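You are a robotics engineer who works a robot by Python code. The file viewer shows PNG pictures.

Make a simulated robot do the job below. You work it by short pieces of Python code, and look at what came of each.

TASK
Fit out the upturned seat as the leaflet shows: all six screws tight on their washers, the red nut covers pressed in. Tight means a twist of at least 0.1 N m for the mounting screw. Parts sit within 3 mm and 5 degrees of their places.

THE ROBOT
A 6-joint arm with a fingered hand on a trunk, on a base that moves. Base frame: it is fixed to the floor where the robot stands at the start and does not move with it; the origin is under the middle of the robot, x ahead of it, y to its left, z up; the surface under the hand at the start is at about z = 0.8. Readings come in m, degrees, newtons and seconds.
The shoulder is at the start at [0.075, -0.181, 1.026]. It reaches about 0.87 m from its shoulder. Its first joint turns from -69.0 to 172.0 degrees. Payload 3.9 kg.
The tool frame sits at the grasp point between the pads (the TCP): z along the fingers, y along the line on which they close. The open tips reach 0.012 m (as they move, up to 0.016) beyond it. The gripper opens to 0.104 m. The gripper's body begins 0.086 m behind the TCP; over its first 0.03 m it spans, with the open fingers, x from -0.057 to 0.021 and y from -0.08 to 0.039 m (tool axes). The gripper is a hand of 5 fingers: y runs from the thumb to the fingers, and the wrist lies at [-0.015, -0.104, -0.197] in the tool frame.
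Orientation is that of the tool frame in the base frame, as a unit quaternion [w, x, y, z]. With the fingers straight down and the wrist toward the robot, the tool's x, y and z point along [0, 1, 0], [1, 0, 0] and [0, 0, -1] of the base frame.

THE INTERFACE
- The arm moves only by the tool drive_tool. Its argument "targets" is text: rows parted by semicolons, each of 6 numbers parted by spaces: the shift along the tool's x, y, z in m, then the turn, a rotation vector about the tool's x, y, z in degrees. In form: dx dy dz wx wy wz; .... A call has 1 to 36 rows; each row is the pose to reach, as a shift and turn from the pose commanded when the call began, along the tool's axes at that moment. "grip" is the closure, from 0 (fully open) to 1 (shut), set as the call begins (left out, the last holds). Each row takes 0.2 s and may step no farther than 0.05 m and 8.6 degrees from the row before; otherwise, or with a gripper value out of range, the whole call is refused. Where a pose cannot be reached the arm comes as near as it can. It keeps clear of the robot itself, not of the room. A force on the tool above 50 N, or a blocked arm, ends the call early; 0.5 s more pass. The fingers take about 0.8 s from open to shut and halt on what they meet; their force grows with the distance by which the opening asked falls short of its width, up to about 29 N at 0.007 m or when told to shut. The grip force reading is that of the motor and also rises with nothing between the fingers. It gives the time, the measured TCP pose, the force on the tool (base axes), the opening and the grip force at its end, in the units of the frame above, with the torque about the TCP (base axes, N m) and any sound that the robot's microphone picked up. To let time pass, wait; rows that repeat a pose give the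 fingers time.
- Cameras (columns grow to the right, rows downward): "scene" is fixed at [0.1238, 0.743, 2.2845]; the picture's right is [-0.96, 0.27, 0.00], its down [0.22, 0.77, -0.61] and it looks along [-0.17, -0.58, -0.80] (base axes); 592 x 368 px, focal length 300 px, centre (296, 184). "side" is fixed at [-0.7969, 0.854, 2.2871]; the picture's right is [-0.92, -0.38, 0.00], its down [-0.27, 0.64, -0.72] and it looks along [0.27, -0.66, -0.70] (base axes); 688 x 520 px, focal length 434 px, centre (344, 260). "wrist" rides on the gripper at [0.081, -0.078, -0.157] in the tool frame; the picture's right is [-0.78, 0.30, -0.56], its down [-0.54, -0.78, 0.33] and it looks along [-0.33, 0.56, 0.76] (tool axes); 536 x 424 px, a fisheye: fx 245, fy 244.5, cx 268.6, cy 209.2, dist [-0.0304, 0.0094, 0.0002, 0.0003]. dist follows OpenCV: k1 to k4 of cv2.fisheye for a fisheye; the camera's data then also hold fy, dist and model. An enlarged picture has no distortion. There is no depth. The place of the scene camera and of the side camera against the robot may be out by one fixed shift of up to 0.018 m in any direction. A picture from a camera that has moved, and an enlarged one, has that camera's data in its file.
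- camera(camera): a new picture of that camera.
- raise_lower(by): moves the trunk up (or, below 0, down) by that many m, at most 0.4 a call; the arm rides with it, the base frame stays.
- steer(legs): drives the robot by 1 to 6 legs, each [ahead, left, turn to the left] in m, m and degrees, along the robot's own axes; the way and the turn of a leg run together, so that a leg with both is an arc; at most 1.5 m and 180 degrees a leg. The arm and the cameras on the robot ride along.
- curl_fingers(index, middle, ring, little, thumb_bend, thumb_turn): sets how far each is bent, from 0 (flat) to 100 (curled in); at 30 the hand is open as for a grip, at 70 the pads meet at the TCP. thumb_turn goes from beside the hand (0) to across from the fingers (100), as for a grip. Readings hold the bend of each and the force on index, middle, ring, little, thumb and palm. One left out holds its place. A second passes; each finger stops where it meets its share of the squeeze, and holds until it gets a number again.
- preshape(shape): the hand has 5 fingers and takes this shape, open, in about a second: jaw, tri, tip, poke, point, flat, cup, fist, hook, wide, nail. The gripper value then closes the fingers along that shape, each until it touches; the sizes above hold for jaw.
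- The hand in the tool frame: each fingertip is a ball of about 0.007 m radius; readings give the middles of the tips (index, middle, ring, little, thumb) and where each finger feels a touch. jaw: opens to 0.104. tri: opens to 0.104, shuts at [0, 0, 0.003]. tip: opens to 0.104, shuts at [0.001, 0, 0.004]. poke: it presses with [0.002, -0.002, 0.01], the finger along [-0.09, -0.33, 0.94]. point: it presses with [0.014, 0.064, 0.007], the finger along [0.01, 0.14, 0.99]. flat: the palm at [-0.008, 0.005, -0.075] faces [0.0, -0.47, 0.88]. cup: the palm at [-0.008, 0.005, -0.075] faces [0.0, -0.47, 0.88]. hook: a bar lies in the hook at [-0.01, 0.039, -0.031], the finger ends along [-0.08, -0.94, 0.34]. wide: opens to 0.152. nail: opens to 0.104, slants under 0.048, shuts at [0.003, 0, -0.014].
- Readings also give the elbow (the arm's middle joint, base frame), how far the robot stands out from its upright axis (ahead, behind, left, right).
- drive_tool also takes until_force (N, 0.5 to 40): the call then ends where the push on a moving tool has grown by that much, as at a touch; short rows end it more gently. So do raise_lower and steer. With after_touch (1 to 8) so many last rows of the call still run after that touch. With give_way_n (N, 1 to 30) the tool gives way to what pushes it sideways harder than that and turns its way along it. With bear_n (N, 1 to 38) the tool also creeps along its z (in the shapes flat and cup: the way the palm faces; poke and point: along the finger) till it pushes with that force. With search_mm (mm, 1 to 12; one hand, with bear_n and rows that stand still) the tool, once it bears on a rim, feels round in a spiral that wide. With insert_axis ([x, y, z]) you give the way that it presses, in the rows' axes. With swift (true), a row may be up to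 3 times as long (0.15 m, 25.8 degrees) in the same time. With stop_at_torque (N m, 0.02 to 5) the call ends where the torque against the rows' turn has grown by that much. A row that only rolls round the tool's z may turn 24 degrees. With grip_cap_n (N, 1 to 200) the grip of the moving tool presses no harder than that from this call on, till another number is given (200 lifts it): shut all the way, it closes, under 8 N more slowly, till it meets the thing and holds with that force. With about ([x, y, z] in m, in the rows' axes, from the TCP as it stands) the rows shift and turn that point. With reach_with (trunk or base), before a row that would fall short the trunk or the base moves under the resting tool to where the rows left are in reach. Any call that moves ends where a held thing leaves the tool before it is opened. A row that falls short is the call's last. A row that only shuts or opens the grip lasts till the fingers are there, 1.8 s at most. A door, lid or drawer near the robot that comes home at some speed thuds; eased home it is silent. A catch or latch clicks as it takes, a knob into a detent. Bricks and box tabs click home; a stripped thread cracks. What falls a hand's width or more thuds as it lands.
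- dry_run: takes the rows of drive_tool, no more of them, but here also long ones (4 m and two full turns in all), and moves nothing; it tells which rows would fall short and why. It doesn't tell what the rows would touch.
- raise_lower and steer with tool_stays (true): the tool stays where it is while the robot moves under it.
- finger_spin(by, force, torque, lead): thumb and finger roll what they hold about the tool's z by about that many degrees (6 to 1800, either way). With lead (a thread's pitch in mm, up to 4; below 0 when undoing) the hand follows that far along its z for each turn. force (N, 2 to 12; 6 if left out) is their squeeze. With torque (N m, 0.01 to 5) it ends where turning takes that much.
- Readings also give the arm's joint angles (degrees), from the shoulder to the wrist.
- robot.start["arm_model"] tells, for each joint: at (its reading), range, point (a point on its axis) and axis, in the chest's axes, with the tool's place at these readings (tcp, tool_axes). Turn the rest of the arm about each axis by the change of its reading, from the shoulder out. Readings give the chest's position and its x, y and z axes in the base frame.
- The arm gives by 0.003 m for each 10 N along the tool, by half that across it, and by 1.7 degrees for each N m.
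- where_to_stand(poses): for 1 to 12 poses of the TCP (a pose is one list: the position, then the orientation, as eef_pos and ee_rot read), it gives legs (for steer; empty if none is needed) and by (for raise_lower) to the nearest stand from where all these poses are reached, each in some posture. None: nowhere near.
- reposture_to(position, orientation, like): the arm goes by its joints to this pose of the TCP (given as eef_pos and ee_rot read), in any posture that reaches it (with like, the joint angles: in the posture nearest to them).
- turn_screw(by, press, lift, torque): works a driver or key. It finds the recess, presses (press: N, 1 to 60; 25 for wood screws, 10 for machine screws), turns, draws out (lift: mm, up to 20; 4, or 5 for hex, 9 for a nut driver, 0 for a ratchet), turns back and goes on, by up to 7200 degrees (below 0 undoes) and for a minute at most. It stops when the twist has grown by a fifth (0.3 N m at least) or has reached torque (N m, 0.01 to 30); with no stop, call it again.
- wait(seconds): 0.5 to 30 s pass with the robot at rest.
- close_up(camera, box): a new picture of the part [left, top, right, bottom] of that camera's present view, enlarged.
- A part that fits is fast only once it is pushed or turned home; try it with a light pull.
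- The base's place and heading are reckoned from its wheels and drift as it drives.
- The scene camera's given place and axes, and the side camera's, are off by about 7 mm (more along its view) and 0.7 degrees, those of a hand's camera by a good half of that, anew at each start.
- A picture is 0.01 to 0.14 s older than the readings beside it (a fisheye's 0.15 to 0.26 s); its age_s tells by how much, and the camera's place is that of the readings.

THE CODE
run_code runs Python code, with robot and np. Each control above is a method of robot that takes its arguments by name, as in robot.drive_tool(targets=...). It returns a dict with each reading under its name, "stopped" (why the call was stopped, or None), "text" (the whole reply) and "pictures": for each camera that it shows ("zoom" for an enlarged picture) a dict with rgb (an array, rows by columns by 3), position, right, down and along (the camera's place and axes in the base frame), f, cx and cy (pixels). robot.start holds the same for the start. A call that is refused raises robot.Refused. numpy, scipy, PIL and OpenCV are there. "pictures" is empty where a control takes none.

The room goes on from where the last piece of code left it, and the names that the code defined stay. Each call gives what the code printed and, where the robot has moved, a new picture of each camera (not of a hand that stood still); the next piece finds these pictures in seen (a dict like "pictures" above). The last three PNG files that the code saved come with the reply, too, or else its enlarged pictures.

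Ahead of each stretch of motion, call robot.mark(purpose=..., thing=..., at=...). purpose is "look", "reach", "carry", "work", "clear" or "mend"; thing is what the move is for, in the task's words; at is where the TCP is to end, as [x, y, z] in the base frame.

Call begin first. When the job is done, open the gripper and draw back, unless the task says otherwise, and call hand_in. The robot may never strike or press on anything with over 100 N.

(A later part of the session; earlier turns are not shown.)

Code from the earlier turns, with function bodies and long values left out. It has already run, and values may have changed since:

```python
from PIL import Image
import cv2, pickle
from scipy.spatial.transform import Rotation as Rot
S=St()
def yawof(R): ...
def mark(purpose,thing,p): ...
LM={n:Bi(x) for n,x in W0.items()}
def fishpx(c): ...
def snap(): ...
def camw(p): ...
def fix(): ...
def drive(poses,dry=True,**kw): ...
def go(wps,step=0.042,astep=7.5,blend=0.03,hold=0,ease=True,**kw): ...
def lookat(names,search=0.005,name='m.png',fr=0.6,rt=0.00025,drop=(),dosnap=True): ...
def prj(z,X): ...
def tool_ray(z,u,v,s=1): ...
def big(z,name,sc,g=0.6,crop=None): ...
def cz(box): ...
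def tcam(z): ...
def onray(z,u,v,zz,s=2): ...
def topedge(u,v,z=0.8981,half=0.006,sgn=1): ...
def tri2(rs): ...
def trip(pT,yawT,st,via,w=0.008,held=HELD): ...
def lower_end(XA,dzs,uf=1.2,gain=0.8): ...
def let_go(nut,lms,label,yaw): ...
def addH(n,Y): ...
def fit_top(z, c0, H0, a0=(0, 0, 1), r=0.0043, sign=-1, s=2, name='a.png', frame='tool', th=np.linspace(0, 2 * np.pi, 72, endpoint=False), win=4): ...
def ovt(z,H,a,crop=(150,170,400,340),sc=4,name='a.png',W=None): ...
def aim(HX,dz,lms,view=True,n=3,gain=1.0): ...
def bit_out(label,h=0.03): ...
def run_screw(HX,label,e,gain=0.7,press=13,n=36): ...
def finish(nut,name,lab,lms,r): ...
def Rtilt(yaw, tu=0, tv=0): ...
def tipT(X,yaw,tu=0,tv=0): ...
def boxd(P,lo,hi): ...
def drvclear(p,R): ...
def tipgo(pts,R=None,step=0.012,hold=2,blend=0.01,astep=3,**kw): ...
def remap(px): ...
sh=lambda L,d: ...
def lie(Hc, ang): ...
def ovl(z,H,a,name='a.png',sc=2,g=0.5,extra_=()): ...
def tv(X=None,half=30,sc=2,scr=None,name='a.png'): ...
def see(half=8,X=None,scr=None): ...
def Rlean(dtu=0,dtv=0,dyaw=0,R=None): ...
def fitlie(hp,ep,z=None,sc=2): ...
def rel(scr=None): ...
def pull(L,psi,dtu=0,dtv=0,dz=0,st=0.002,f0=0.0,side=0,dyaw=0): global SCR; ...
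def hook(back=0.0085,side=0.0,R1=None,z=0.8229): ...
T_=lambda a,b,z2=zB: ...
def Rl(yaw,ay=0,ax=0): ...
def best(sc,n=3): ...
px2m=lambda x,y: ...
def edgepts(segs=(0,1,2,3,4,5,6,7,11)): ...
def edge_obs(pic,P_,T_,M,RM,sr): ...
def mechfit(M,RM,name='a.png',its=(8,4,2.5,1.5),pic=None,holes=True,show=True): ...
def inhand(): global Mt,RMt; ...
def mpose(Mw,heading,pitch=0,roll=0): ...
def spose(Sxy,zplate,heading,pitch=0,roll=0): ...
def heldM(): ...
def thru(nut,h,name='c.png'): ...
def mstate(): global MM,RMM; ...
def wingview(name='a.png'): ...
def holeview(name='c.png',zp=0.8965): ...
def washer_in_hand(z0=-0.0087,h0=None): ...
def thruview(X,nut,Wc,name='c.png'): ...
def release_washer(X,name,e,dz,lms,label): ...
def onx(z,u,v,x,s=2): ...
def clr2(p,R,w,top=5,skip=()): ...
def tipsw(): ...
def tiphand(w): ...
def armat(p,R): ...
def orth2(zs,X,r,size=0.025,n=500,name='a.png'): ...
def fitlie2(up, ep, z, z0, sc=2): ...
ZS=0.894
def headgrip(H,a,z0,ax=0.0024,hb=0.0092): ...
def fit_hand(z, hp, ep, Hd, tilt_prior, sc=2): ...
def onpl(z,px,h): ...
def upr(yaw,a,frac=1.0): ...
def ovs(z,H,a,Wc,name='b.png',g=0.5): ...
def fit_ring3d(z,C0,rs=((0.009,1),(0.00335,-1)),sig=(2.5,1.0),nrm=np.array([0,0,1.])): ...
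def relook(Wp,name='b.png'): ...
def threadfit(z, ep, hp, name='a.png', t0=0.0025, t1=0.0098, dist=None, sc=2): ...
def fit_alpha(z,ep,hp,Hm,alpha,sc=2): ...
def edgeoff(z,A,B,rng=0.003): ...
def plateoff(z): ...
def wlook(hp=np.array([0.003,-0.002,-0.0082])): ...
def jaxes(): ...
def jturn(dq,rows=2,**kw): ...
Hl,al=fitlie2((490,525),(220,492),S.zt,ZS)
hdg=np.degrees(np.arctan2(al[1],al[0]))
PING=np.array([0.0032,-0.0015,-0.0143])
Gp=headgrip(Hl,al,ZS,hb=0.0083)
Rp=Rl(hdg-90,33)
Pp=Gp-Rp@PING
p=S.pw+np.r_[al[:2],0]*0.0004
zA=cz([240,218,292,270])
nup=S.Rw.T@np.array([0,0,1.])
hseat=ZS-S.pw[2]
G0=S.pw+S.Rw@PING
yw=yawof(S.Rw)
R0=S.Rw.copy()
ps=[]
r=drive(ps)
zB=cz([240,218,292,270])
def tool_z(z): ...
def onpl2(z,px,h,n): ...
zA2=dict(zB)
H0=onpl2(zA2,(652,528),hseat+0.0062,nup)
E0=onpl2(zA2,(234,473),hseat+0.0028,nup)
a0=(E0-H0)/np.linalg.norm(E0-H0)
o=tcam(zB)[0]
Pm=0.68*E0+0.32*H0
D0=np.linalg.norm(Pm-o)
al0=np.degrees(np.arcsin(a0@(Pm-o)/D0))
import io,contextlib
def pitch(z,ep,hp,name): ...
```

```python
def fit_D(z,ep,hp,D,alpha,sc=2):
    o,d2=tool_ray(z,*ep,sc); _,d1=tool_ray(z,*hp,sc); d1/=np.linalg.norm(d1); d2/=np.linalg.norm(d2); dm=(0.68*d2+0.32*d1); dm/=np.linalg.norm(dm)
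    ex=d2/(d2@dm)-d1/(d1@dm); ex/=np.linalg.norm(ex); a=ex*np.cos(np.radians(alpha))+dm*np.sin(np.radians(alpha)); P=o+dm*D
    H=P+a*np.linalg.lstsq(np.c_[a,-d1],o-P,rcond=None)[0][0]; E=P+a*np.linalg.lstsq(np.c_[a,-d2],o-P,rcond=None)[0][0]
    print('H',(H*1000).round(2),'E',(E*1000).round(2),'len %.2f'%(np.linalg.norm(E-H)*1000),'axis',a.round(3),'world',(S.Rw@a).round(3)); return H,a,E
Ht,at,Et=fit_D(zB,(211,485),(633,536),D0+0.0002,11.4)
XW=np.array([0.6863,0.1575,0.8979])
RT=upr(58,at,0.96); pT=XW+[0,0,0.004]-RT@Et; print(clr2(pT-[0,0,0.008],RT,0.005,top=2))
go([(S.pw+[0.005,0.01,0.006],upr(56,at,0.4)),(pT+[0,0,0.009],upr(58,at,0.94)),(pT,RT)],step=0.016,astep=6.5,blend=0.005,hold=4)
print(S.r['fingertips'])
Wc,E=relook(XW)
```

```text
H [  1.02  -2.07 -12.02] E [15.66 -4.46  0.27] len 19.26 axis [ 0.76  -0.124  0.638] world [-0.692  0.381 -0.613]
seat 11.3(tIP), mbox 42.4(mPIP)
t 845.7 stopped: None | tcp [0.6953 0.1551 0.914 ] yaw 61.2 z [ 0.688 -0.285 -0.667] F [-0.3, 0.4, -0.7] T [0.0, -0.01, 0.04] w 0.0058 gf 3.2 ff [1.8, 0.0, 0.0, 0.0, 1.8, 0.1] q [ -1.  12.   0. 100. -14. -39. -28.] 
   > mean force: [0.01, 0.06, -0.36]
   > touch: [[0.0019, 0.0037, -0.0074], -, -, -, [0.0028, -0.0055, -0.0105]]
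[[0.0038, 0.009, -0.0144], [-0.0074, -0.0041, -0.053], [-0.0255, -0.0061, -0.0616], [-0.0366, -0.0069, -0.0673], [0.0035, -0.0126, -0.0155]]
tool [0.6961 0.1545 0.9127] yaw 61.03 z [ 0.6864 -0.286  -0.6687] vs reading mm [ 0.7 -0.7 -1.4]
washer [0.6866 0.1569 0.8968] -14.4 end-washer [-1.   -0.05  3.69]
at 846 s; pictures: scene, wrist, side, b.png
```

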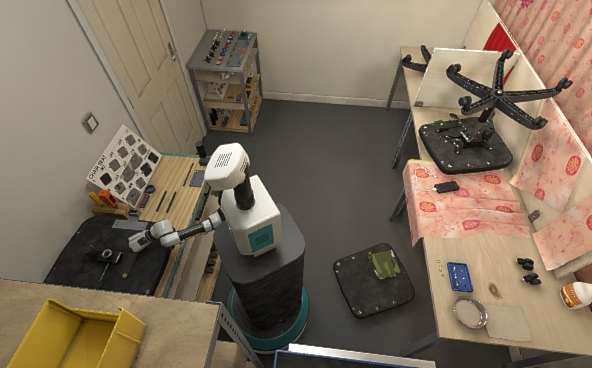

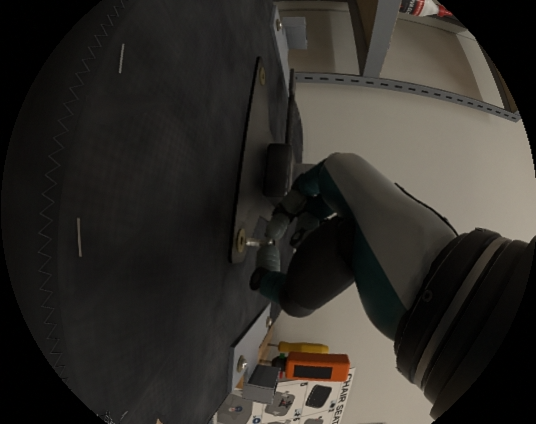

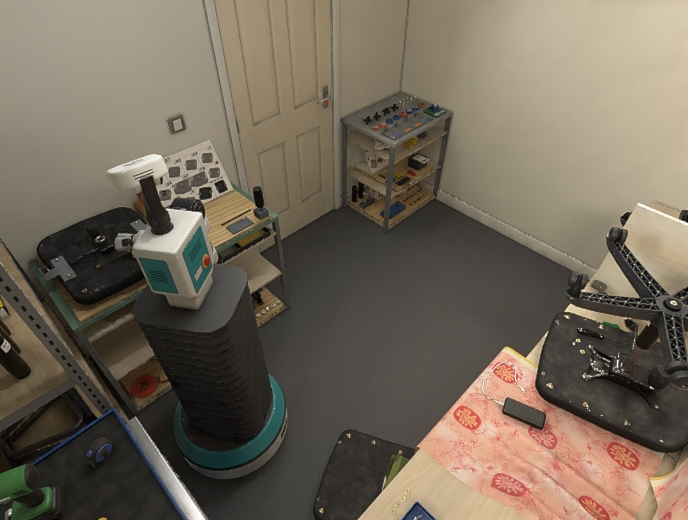

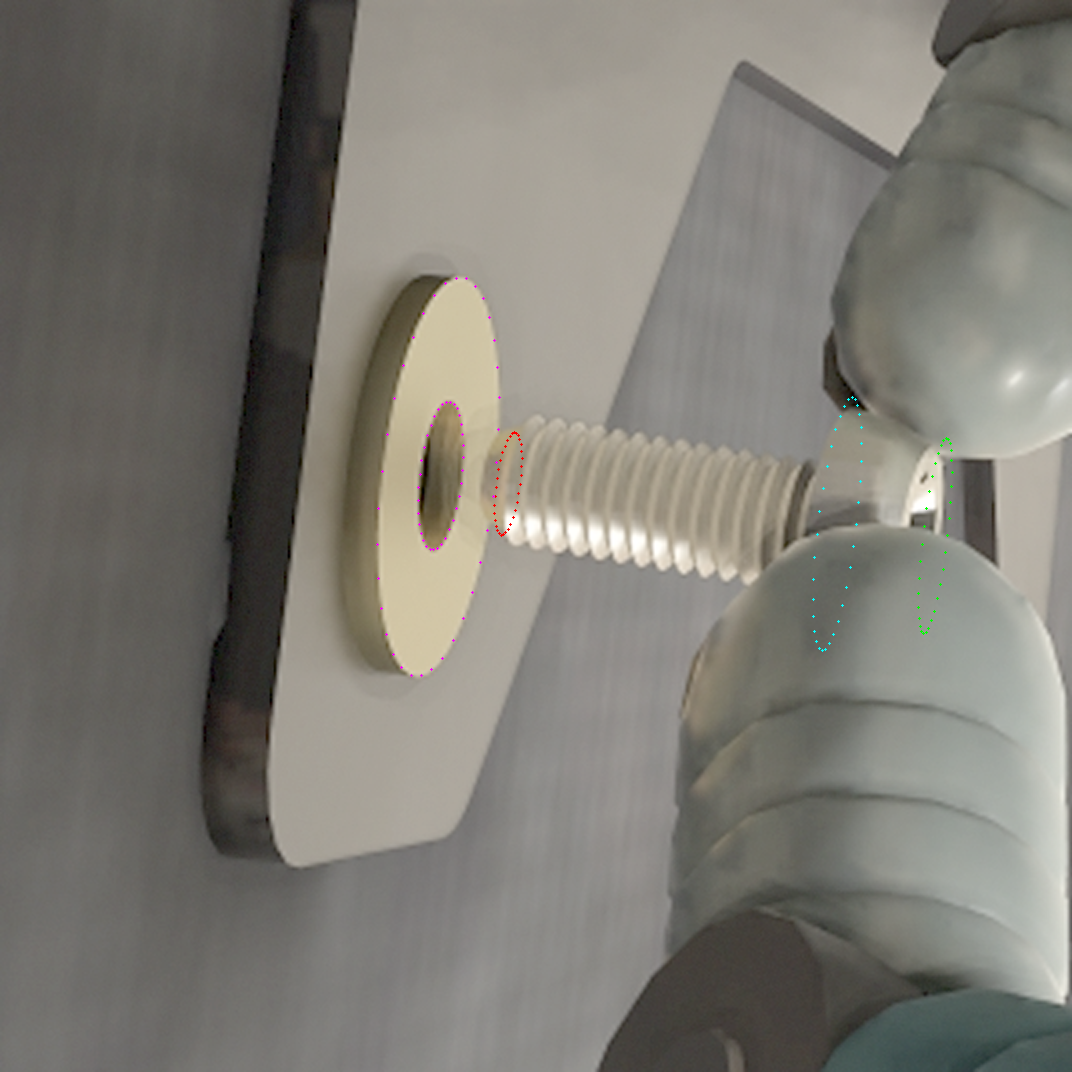

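```python
pitch(S.zw,(500,483),(926,534),'a.png')
Ht,at,Et=fit_D(S.zw,(499,483),(927,534),D0+0.0003,11.4); E=S.pw+S.Rw@Et; print((E-Wc)*1000)
```

```text
pitch 0.9810 curv 0.1481
H [  1.29  -2.11 -11.76] E [16.16 -4.58  0.67] len 19.54 axis [ 0.761 -0.127  0.636] world [-0.04   0.016 -0.999]
[-1.0557 -0.0711  3.0462]
at 846 s; pictures: a.png
```

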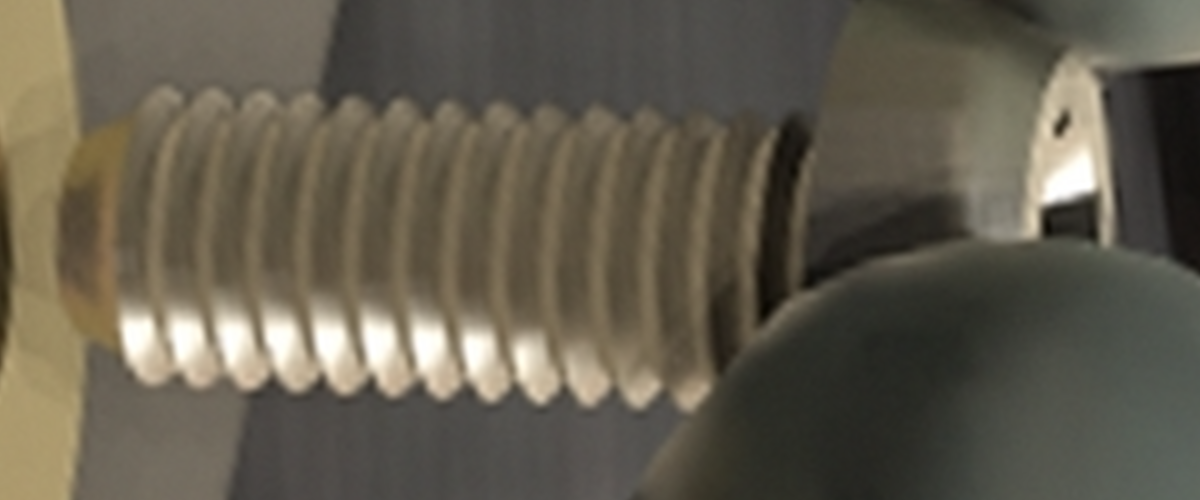

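```python
Ht,at,Et=fit_D(S.zw,(499,481),(927,541),D0+0.0006,15.3); E=S.pw+S.Rw@Et; print((E-Wc)*1000)
R0=S.Rw.copy(); p0=S.pw.copy(); d=np.r_[(Wc-E)[:2],0]; dz=(E-Wc)[2]-0.0005
drive([(p0+d-[0,0,dz*t],R0) for t in(0.5,1,1,1,1)],dry=False)
Wc,E=relook(Wc); pitch(S.zw,(499,481),(927,541),'a.png')
```

```text
H [  1.41  -2.65 -12.19] E [15.95 -4.19  1.29] len 19.89 axis [ 0.731 -0.077  0.678] world [ 0.029  0.035 -0.999]
[-0.3265  0.0125  2.8319]
t 846.8 stopped: None | tcp [0.6961 0.1549 0.9124] yaw 61.2 z [ 0.688 -0.285 -0.667] F [0.4, -0.2, 0.1] T [-0.03, 0.03, 0.0] w 0.0058 gf 3.3 ff [1.8, 0.0, 0.1, 0.0, 1.8, 0.0] q [ -1.  12.   0. 100. -14. -39. -28.] 
   > mean force: [0.18, 0.12, -0.31]
   > touch: [[0.0024, 0.0042, -0.0082], -, -, -, [0.0017, -0.0064, -0.0099]]
tool [0.6962 0.1548 0.912 ] yaw 61.14 z [ 0.6863 -0.2844 -0.6694] vs reading mm [ 0.1 -0.1 -0.4]
washer [0.6871 0.1571 0.8977] -14.1 end-washer [-0.73  0.09  1.28]
pitch 0.9790 curv 0.1494
at 847 s; pictures: scene, wrist, side, b.png, a.png
```

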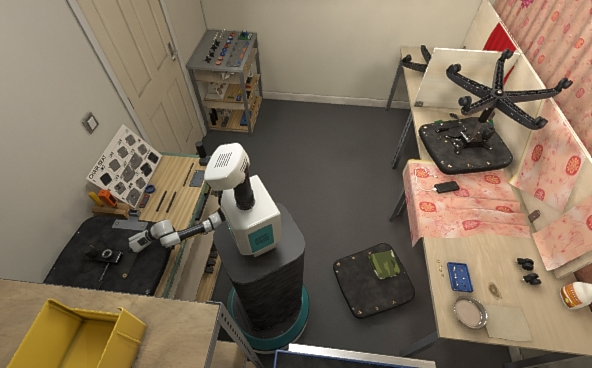

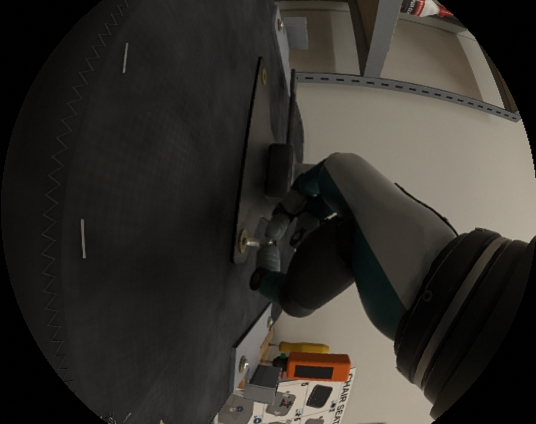

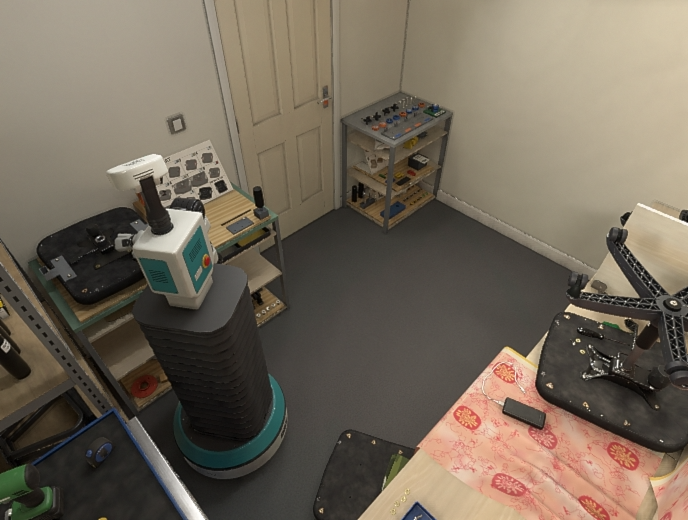

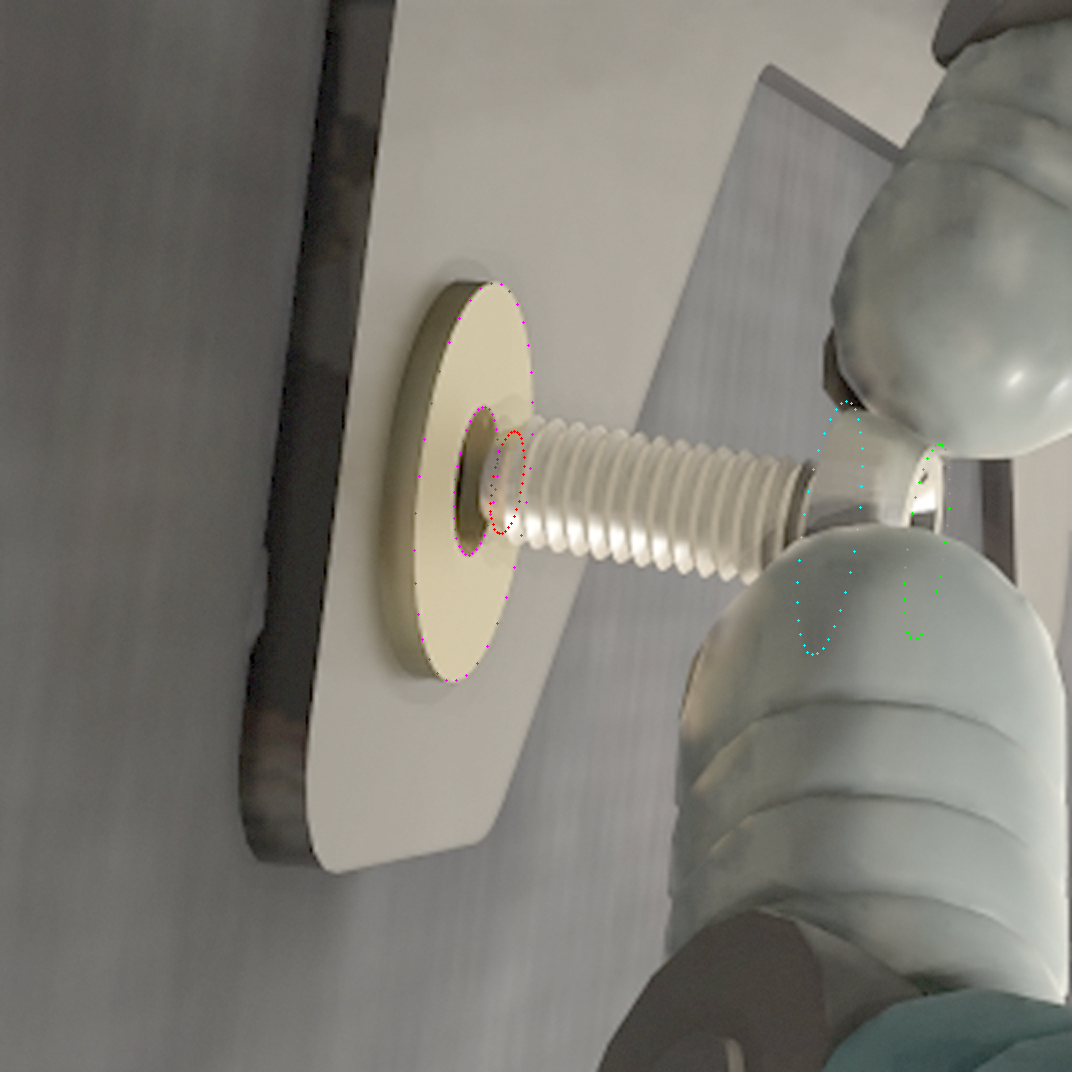

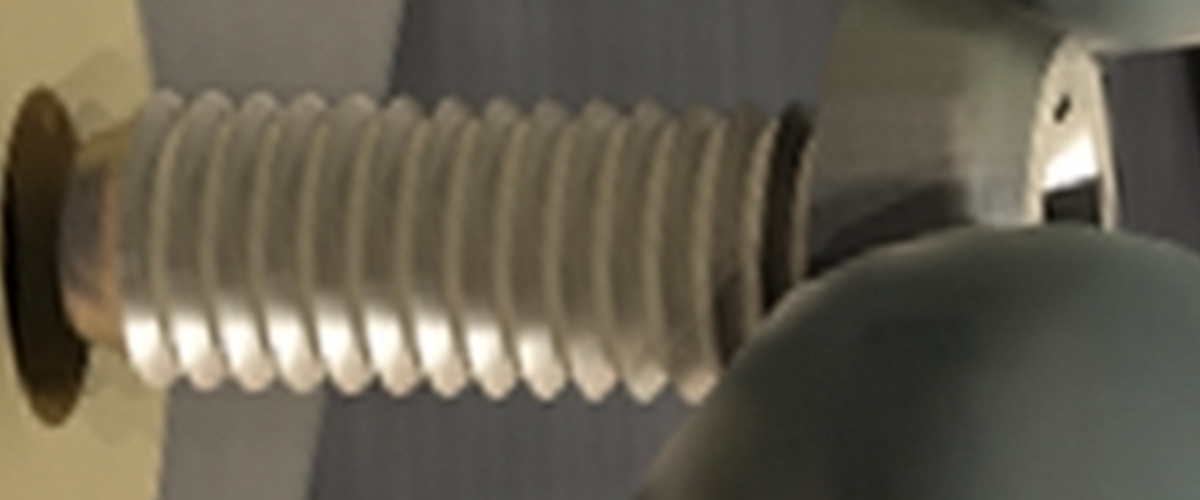

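```python
R0=S.Rw.copy(); p0=S.pw.copy(); d=np.array([0.0005,-0.0001,-0.001])
drive([(p0+d,R0)]*5,dry=False)
Wc,E=relook(Wc)
```

```text
t 847.9 stopped: None | tcp [0.6967 0.1556 0.9121] yaw 61.2 z [ 0.688 -0.285 -0.667] F [-0.7, 0.5, 1.6] T [-0.01, 0.03, 0.01] w 0.0058 gf 3.6 ff [2.3, 0.0, 0.0, 0.0, 2.0, 0.1] q [ -1.  12.   0.  99. -14. -39. -28.] 
   > mean force: [-0.13, 0.16, 1.21]
   > touch: [[0.0013, 0.0031, -0.0087], -, -, -, [0.0023, -0.0057, -0.0116]]
tool [0.6982 0.1545 0.9109] yaw 61.04 z [ 0.6873 -0.2852 -0.668 ] vs reading mm [ 1.5 -1.  -1.2]
washer [0.6879 0.1572 0.8975] -14.9 end-washer [ 0.46 -0.21  0.32]
at 848 s; pictures: scene, wrist, side, b.png
```

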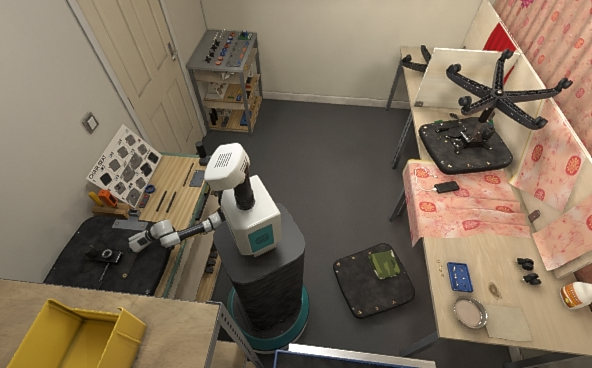

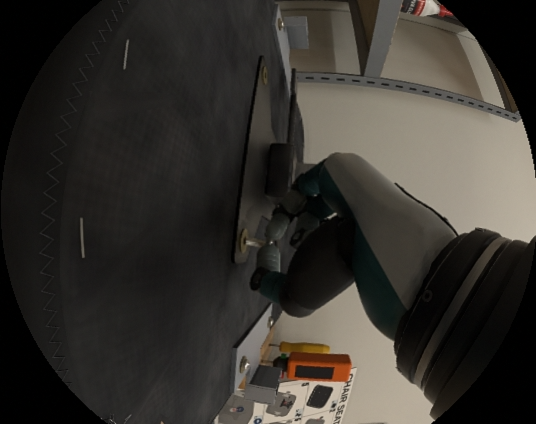

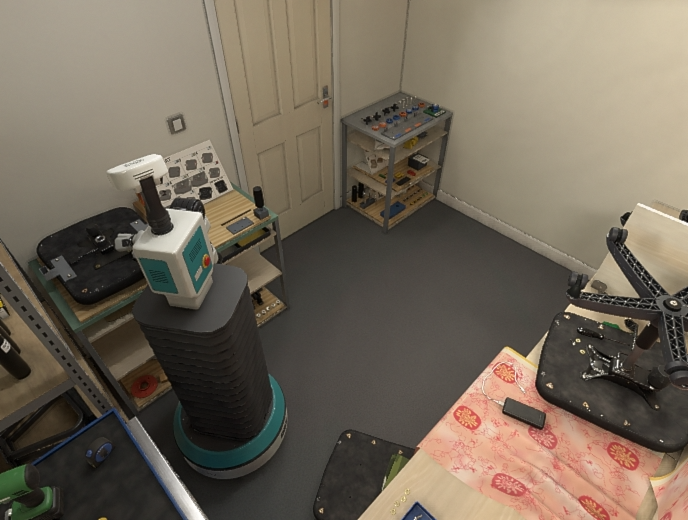

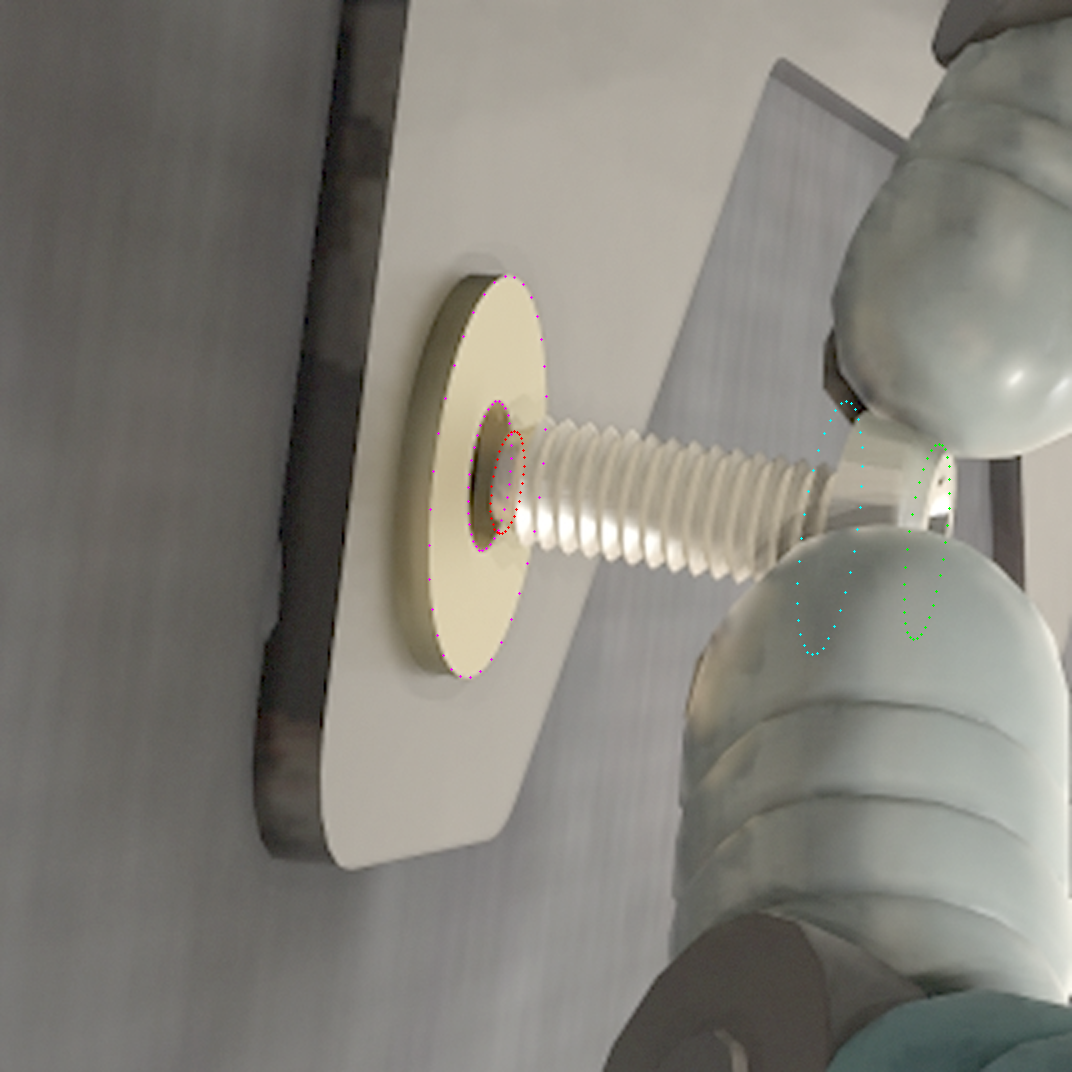

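```python
def camrays(z,px):
    # ray in the wrist camera's own frame
    d=np.array(z['along'])+np.array(z['right'])*(px[0]-z['cx'])/z['f']+np.array(z['down'])*(px[1]-z['cy'])/z['f']; Rm=np.c_[S.pic['right'],S.pic['down'],S.pic['along']]; d=Rm.T@d; return d/np.linalg.norm(d)
def boxat(X,h=22):
    o,Rc=camw(S.pic); u,v=fishpx(Rc.T@(np.array(X)-o))[0]; return [int(u-h),int(v-h),int(u+h),int(v+h)]
FEAT={'WML':np.array([0.6866,0.3067,0.8978]),'HRn2':LM['HRn2'].copy(),'HLn2':LM['HLn2'].copy(),'HRf2':LM['HRf2'].copy()}
def setref(W):
    global REF; o,Rc=camw(S.pic); REF={'W':Rc.T@(W-o),'f':{}}; ims=[]
    for n,X in FEAT.items():
        b=boxat(X)
        if min(b)<0 or b[2]>536 or b[3]>424: continue
        z=cz(b); c=np.round(prj(z,X)).astype(int); g=z['rgb'].astype('f4').mean(2); T=g[c[1]-70:c[1]+71,c[0]-70:c[0]+71].copy(); REF['f'][n]=(b,c,T,camrays(z,c)*np.linalg.norm(X-o)); ims.append(z['rgb'][c[1]-120:c[1]+120,c[0]-120:c[0]+120])
    Image.fromarray(np.hstack(ims)).save('m.png')
from scipy.optimize import least_squares
def rangefix(Wdir):
    P=[REF['W']]; D=[Wdir]; sc=[]
    for n,(b,c,T,Pc) in REF['f'].items():
        z=cz(b); g=z['rgb'].astype('f4').mean(2); m=cv2.matchTemplate(g,T,cv2.TM_CCOEFF_NORMED); _,v,_,(x,y)=cv2.minMaxLoc(m); sc.append(round(v,2))
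        if v<0.8 or not(0<x<m.shape[1]-1 and 0<y<m.shape[0]-1): continue
        dx=(m[y,x-1]-m[y,x+1])/(2*(m[y,x-1]-2*v+m[y,x+1])); dy=(m[y-1,x]-m[y+1,x])/(2*(m[y-1,x]-2*v+m[y+1,x])); P.append(Pc); D.append(camrays(z,(x+70+dx,y+70+dy)))
    P=np.array(P); D=np.array(D)
    def res(x): Q=Rot.from_rotvec(x[:3]*1e-3).apply(P)+x[3:]*1e-3; return np.r_[((Q/np.linalg.norm(Q,axis=1)[:,None]-D)/1e-4).ravel(),x[:3]/10]
    s=least_squares(res,np.zeros(6)); Wc_=Rot.from_rotvec(s.x[:3]*1e-3).apply(REF['W'])+s.x[3:]*1e-3; print('  marks',sc,'rms',np.sqrt(np.mean(s.fun[:-3]**2)).round(2),'rot mrad',s.x[:3].round(1)); o,Rc=camw(S.pic); return o+Rc@Wc_
setref(Wc)
Ew=onray(S.zw,505,486,Wc[2],2); print('end-washer by contact',(Ew-Wc)*1000)
o=tcam(S.zw)[0]; Et=S.Rw.T@(Ew-S.pw); _,d1=tool_ray(S.zw,941,545,2); d1/=np.linalg.norm(d1)
for al_ in(13,15,17):
    Dm=np.linalg.norm(Et-o)-0.0063*np.sin(np.radians(al_)); H,a,E_=fit_D(S.zw,(505,486),(941,545),Dm,al_)
pitch(S.zw,(505,486),(941,545),'a.png'); print(np.linalg.norm(Et-o),D0)
```

```text
end-washer by contact [ 2.7279 -0.4201  0.    ]
H [ -0.49  -1.22 -10.02] E [14.81 -3.24  3.28] len 20.37 axis [ 0.751 -0.099  0.653] world [-0.008  0.032 -0.999]
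H [ -0.19  -1.53 -10.57] E [14.8  -3.23  3.3 ] len 20.49 axis [ 0.731 -0.083  0.677] world [ 0.027  0.032 -0.999]
H [  0.11  -1.84 -11.13] E [14.79 -3.22  3.33] len 20.65 axis [ 0.711 -0.067  0.7  ] world [ 0.062  0.031 -0.998]
pitch 0.9830 curv 0.1249
0.18532958094994287 0.18063871778876947
at 848 s; pictures: m.png, a.png
```

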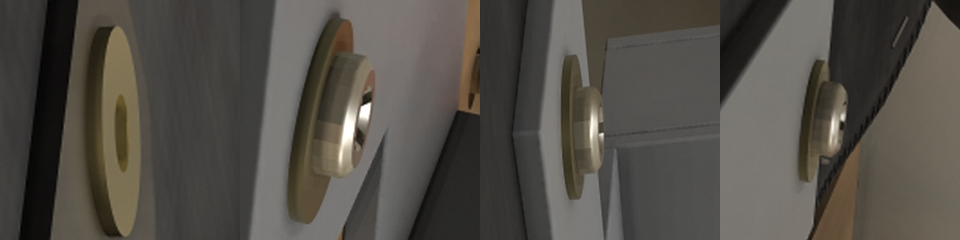

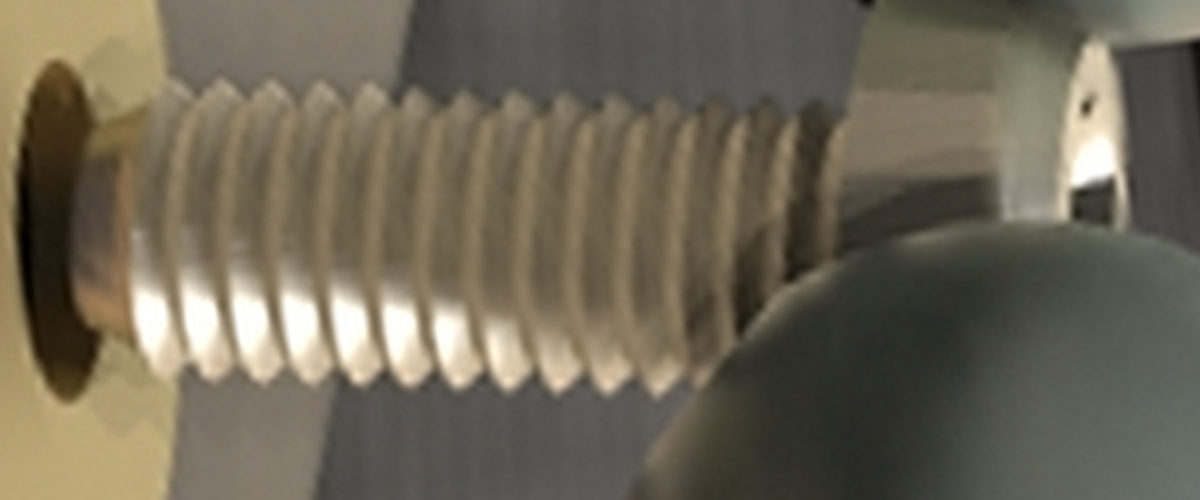

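```python
Ht,at,Et=fit_D(S.zw,(503,486),(941,545),0.1853-0.0012,12.6); E=S.pw+S.Rw@Et; print((E-Wc)*1000)
def relook2(Wp,name='b.png'):
    snap(); fix(); zw=cz([226,222,270,266]); S.zw=zw; W1,f=fit_ring3d(zw,Wp,((0.009,1),),sig=(5,2.5,1.0)); o,Rc=camw(S.pic); d=Rc.T@(W1-o); Wc=rangefix(d/np.linalg.norm(d)); E=S.pw+S.Rw@Et
    print('end-washer by marks',((E-Wc)*1000).round(2),' by size',((E-W1)*1000).round(2)); ovs(zw,Ht,at,Wc,name); return Wc,E
R0=S.Rw.copy(); p0=S.pw.copy(); d=np.r_[(Wc-E)[:2],0]
drive([(p0+[0,0,0.002],R0),(p0+d*0.6+[0,0,0.003],R0),(p0+d+[0,0,0.0028],R0)]+[(p0+d+[0,0,0.0012],R0)]*5,dry=False)
Wc,E=relook2(Wc)
```

```text
H [-0.6  -1.1  -9.81] E [14.83 -3.21  3.45] len 20.45 axis [ 0.755 -0.103  0.648] world [-0.015  0.032 -0.999]
[ 3.0247 -0.4315 -0.1763]
t 849.6 stopped: None | tcp [0.6923 0.155  0.9129] yaw 61.2 z [ 0.688 -0.285 -0.667] F [0.4, 0.2, 0.5] T [-0.02, -0.04, 0.0] w 0.0058 gf 3.0 ff [1.7, 0.1, 0.1, 0.0, 1.7, 0.0] q [ -2.  11.   0. 100. -14. -39. -28.] 
   > mean force: [0.14, -0.07, 0.12]
   > touch: [[0.0018, 0.0036, -0.0094], -, -, -, [0.0018, -0.0065, -0.0128]]
tool [0.6928 0.1542 0.9112] yaw 61.04 z [ 0.6865 -0.2862 -0.6684] vs reading mm [ 0.5 -0.9 -1.7]
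  marks [0.99, 0.99, 0.98, 0.99] rms 1.18 rot mrad [-0.1  0.5  0.2]
end-washer by marks [-0.83 -0.14  1.21]  by size [-0.8  -0.17  1.22]
at 850 s; pictures: scene, wrist, side, b.png
```

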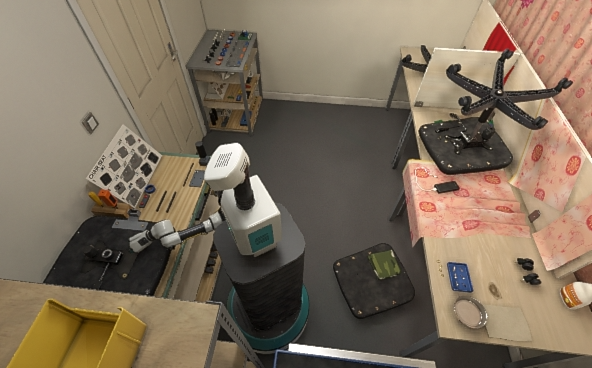

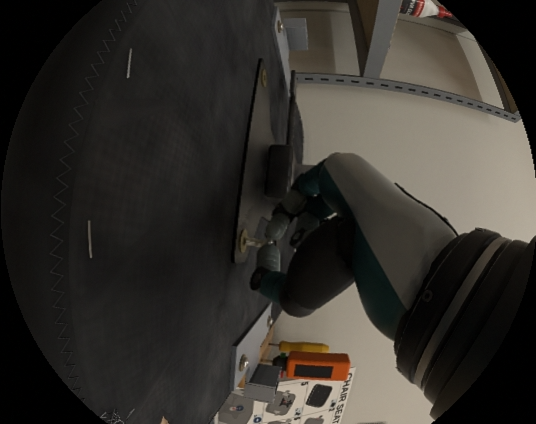

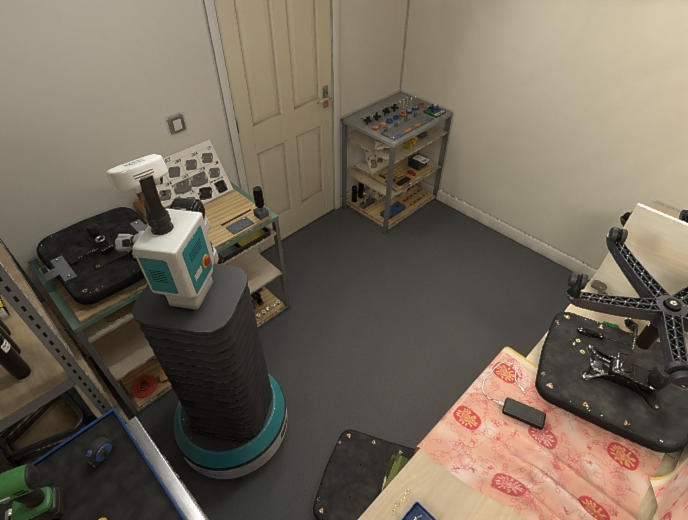

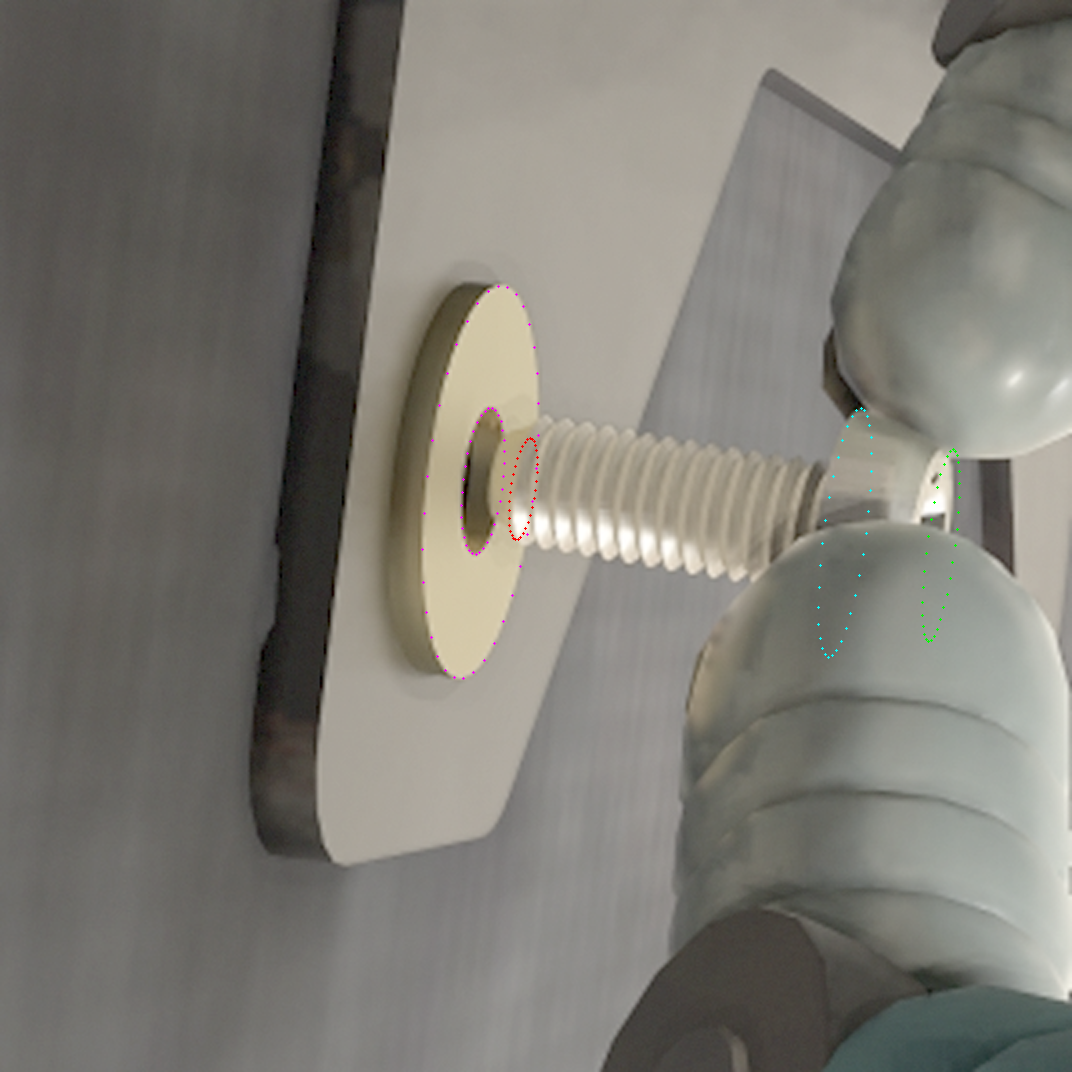

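```python
pitch(S.zw,(499,483),(935,542),'a.png')
Ht,at,Et=fit_D(S.zw,(499,483),(935,542),0.1853-0.0010,13.8); E=S.pw+S.Rw@Et; print((E-Wc)*1000)
R0=S.Rw.copy(); p0=S.pw.copy(); d=np.array([0.0001,0.0,-0.0012])
drive([(p0+d,R0)]*5,dry=False)
Wc,E=relook2(Wc)
```

```text
pitch 0.9800 curv 0.1438
H [-0.29 -1.1  -9.75] E [14.93 -3.01  3.79] len 20.47 axis [ 0.744 -0.093  0.662] world [ 0.003  0.031 -1.   ]
[-0.5544 -0.0293  0.9275]
t 850.7 stopped: None | tcp [0.6931 0.1559 0.9123] yaw 61.2 z [ 0.688 -0.285 -0.667] F [-0.5, 0.4, 0.1] T [0.03, -0.01, 0.01] w 0.0041 gf 3.4 ff [1.7, 0.1, 0.0, 0.0, 1.5, 0.0] q [ -2.  11.   0. 100. -14. -39. -28.] 
   > mean force: [0.05, -0.29, -0.03]
   > touch: [[0.0016, 0.0031, -0.0087], -, -, -, [0.0022, -0.0058, -0.01]]
tool [0.6948 0.1562 0.9101] yaw 61.13 z [ 0.6881 -0.2852 -0.6672] vs reading mm [ 1.6  0.3 -2.2]
  marks [0.98, 0.98, 0.98, 0.99] rms 2.96 rot mrad [0.2 0.1 0.1]
end-washer by marks [-0.18  0.32 -0.55]  by size [ 0.21  0.23 -0.64]
at 851 s; pictures: scene, wrist, side, a.png, b.png
```

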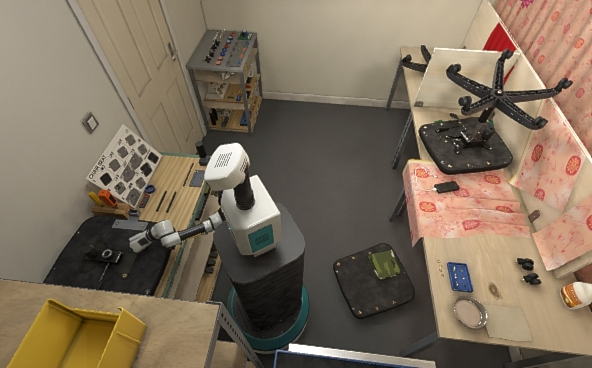

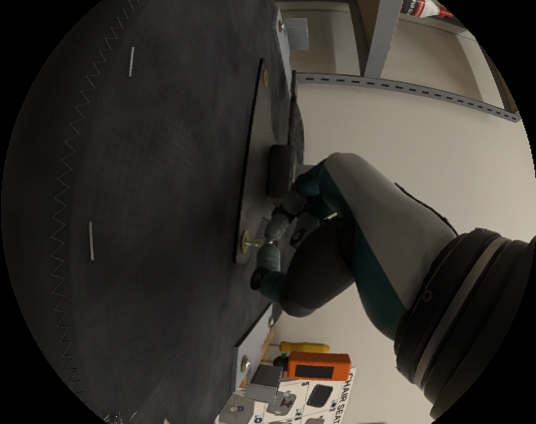

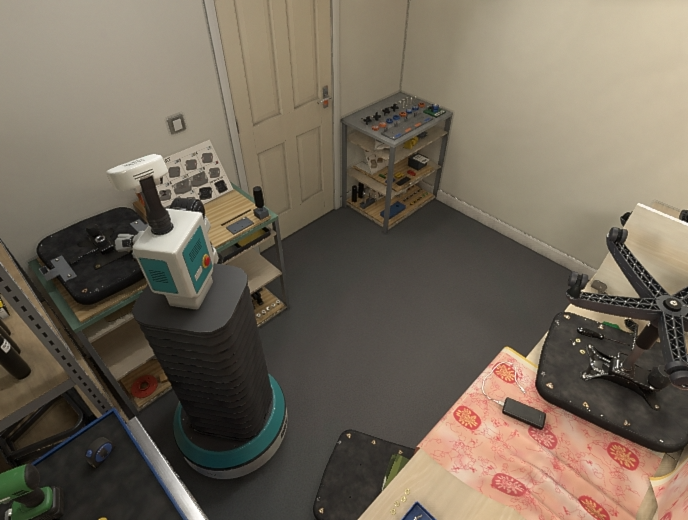

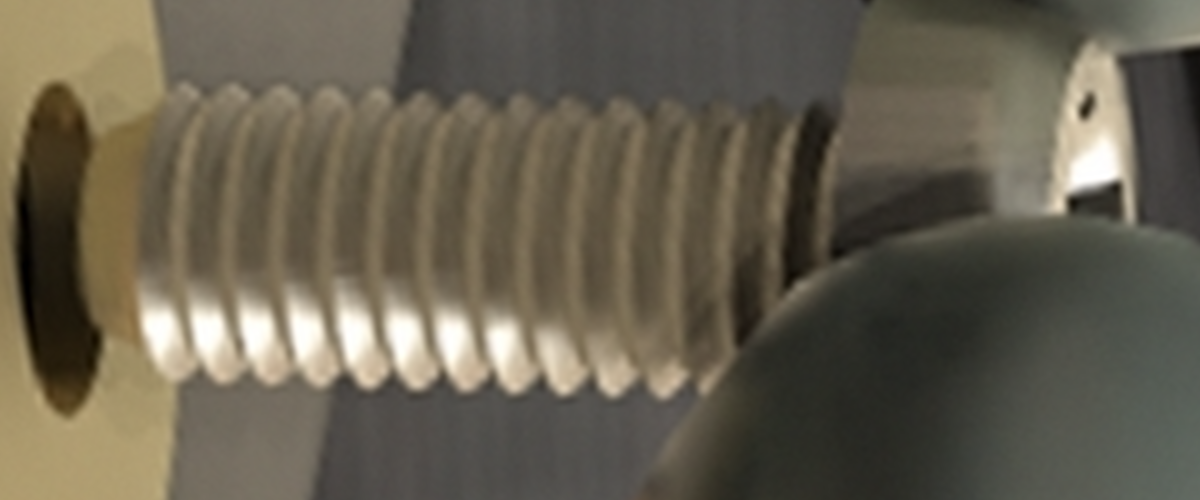

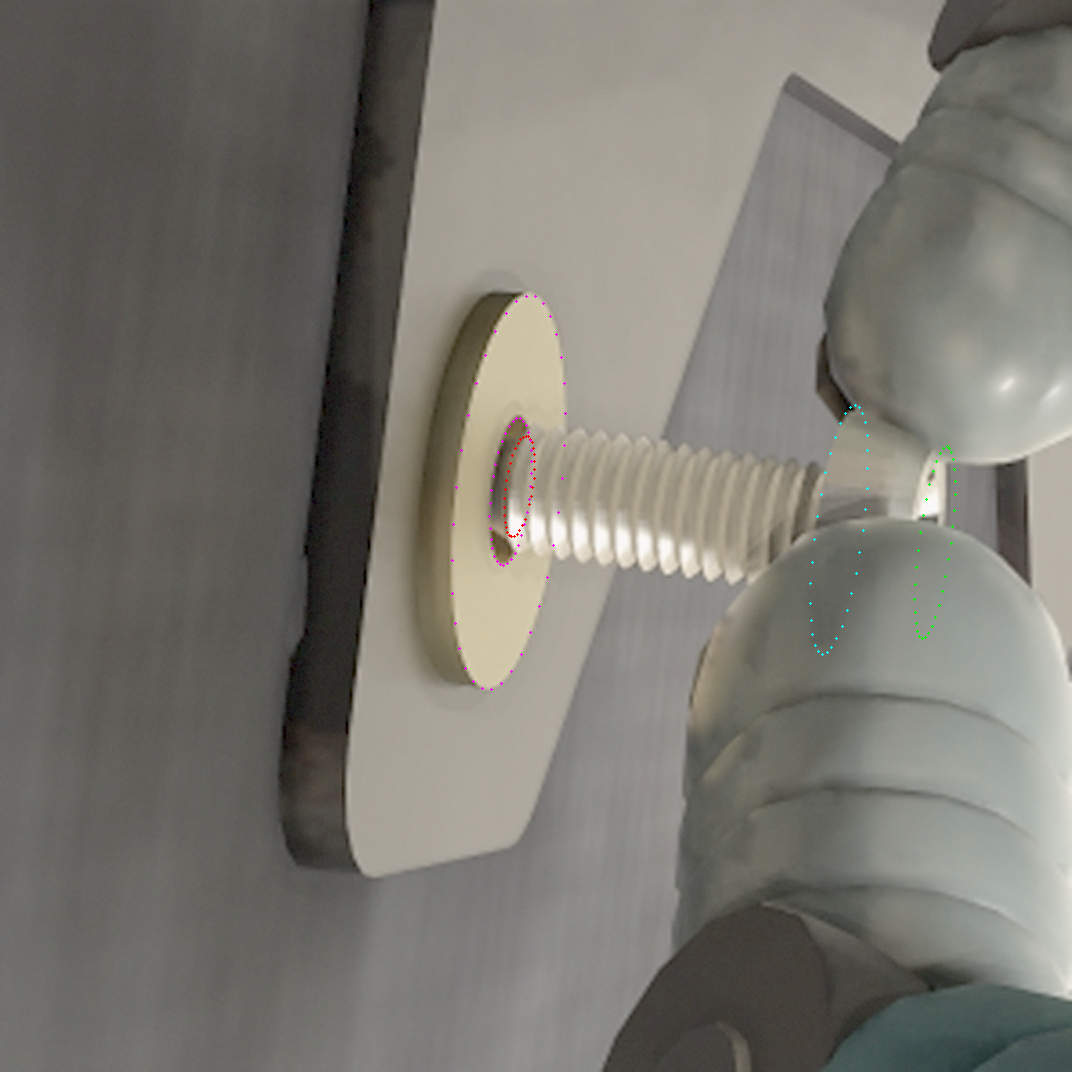

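```python
R0=S.Rw.copy(); p0=S.pw.copy(); d=np.array([0.0001,-0.0001,-0.0015])
drive([(p0+d*0.6,R0)]+[(p0+d,R0)]*4,dry=False)
Wc,E=relook2(Wc)
```

```text
t 851.8 stopped: None | tcp [0.6924 0.1552 0.9094] yaw 61.2 z [ 0.688 -0.285 -0.667] F [0.7, -0.7, 0.2] T [-0.02, 0.0, -0.01] w 0.0041 gf 3.2 ff [3.2, 0.0, 0.0, 0.0, 3.1, 0.1] q [ -2.  11.   0.  99. -14. -39. -27.] 
   > mean force: [0.14, -0.42, 0.01]
   > touch: [[0.0033, 0.0042, -0.0081], -, -, -, [0.0028, -0.0057, -0.0102]]
tool [0.6954 0.1559 0.9089] yaw 61.12 z [ 0.6878 -0.285  -0.6677] vs reading mm [ 3.   0.8 -0.6]
  marks [0.98, 0.97, 0.97, 0.96] rms 3.04 rot mrad [0.9 0.1 0.5]
end-washer by marks [ 0.4   0.54 -2.07]  by size [ 0.68  0.45 -2.12]
at 852 s; pictures: scene, wrist, side, b.png
```

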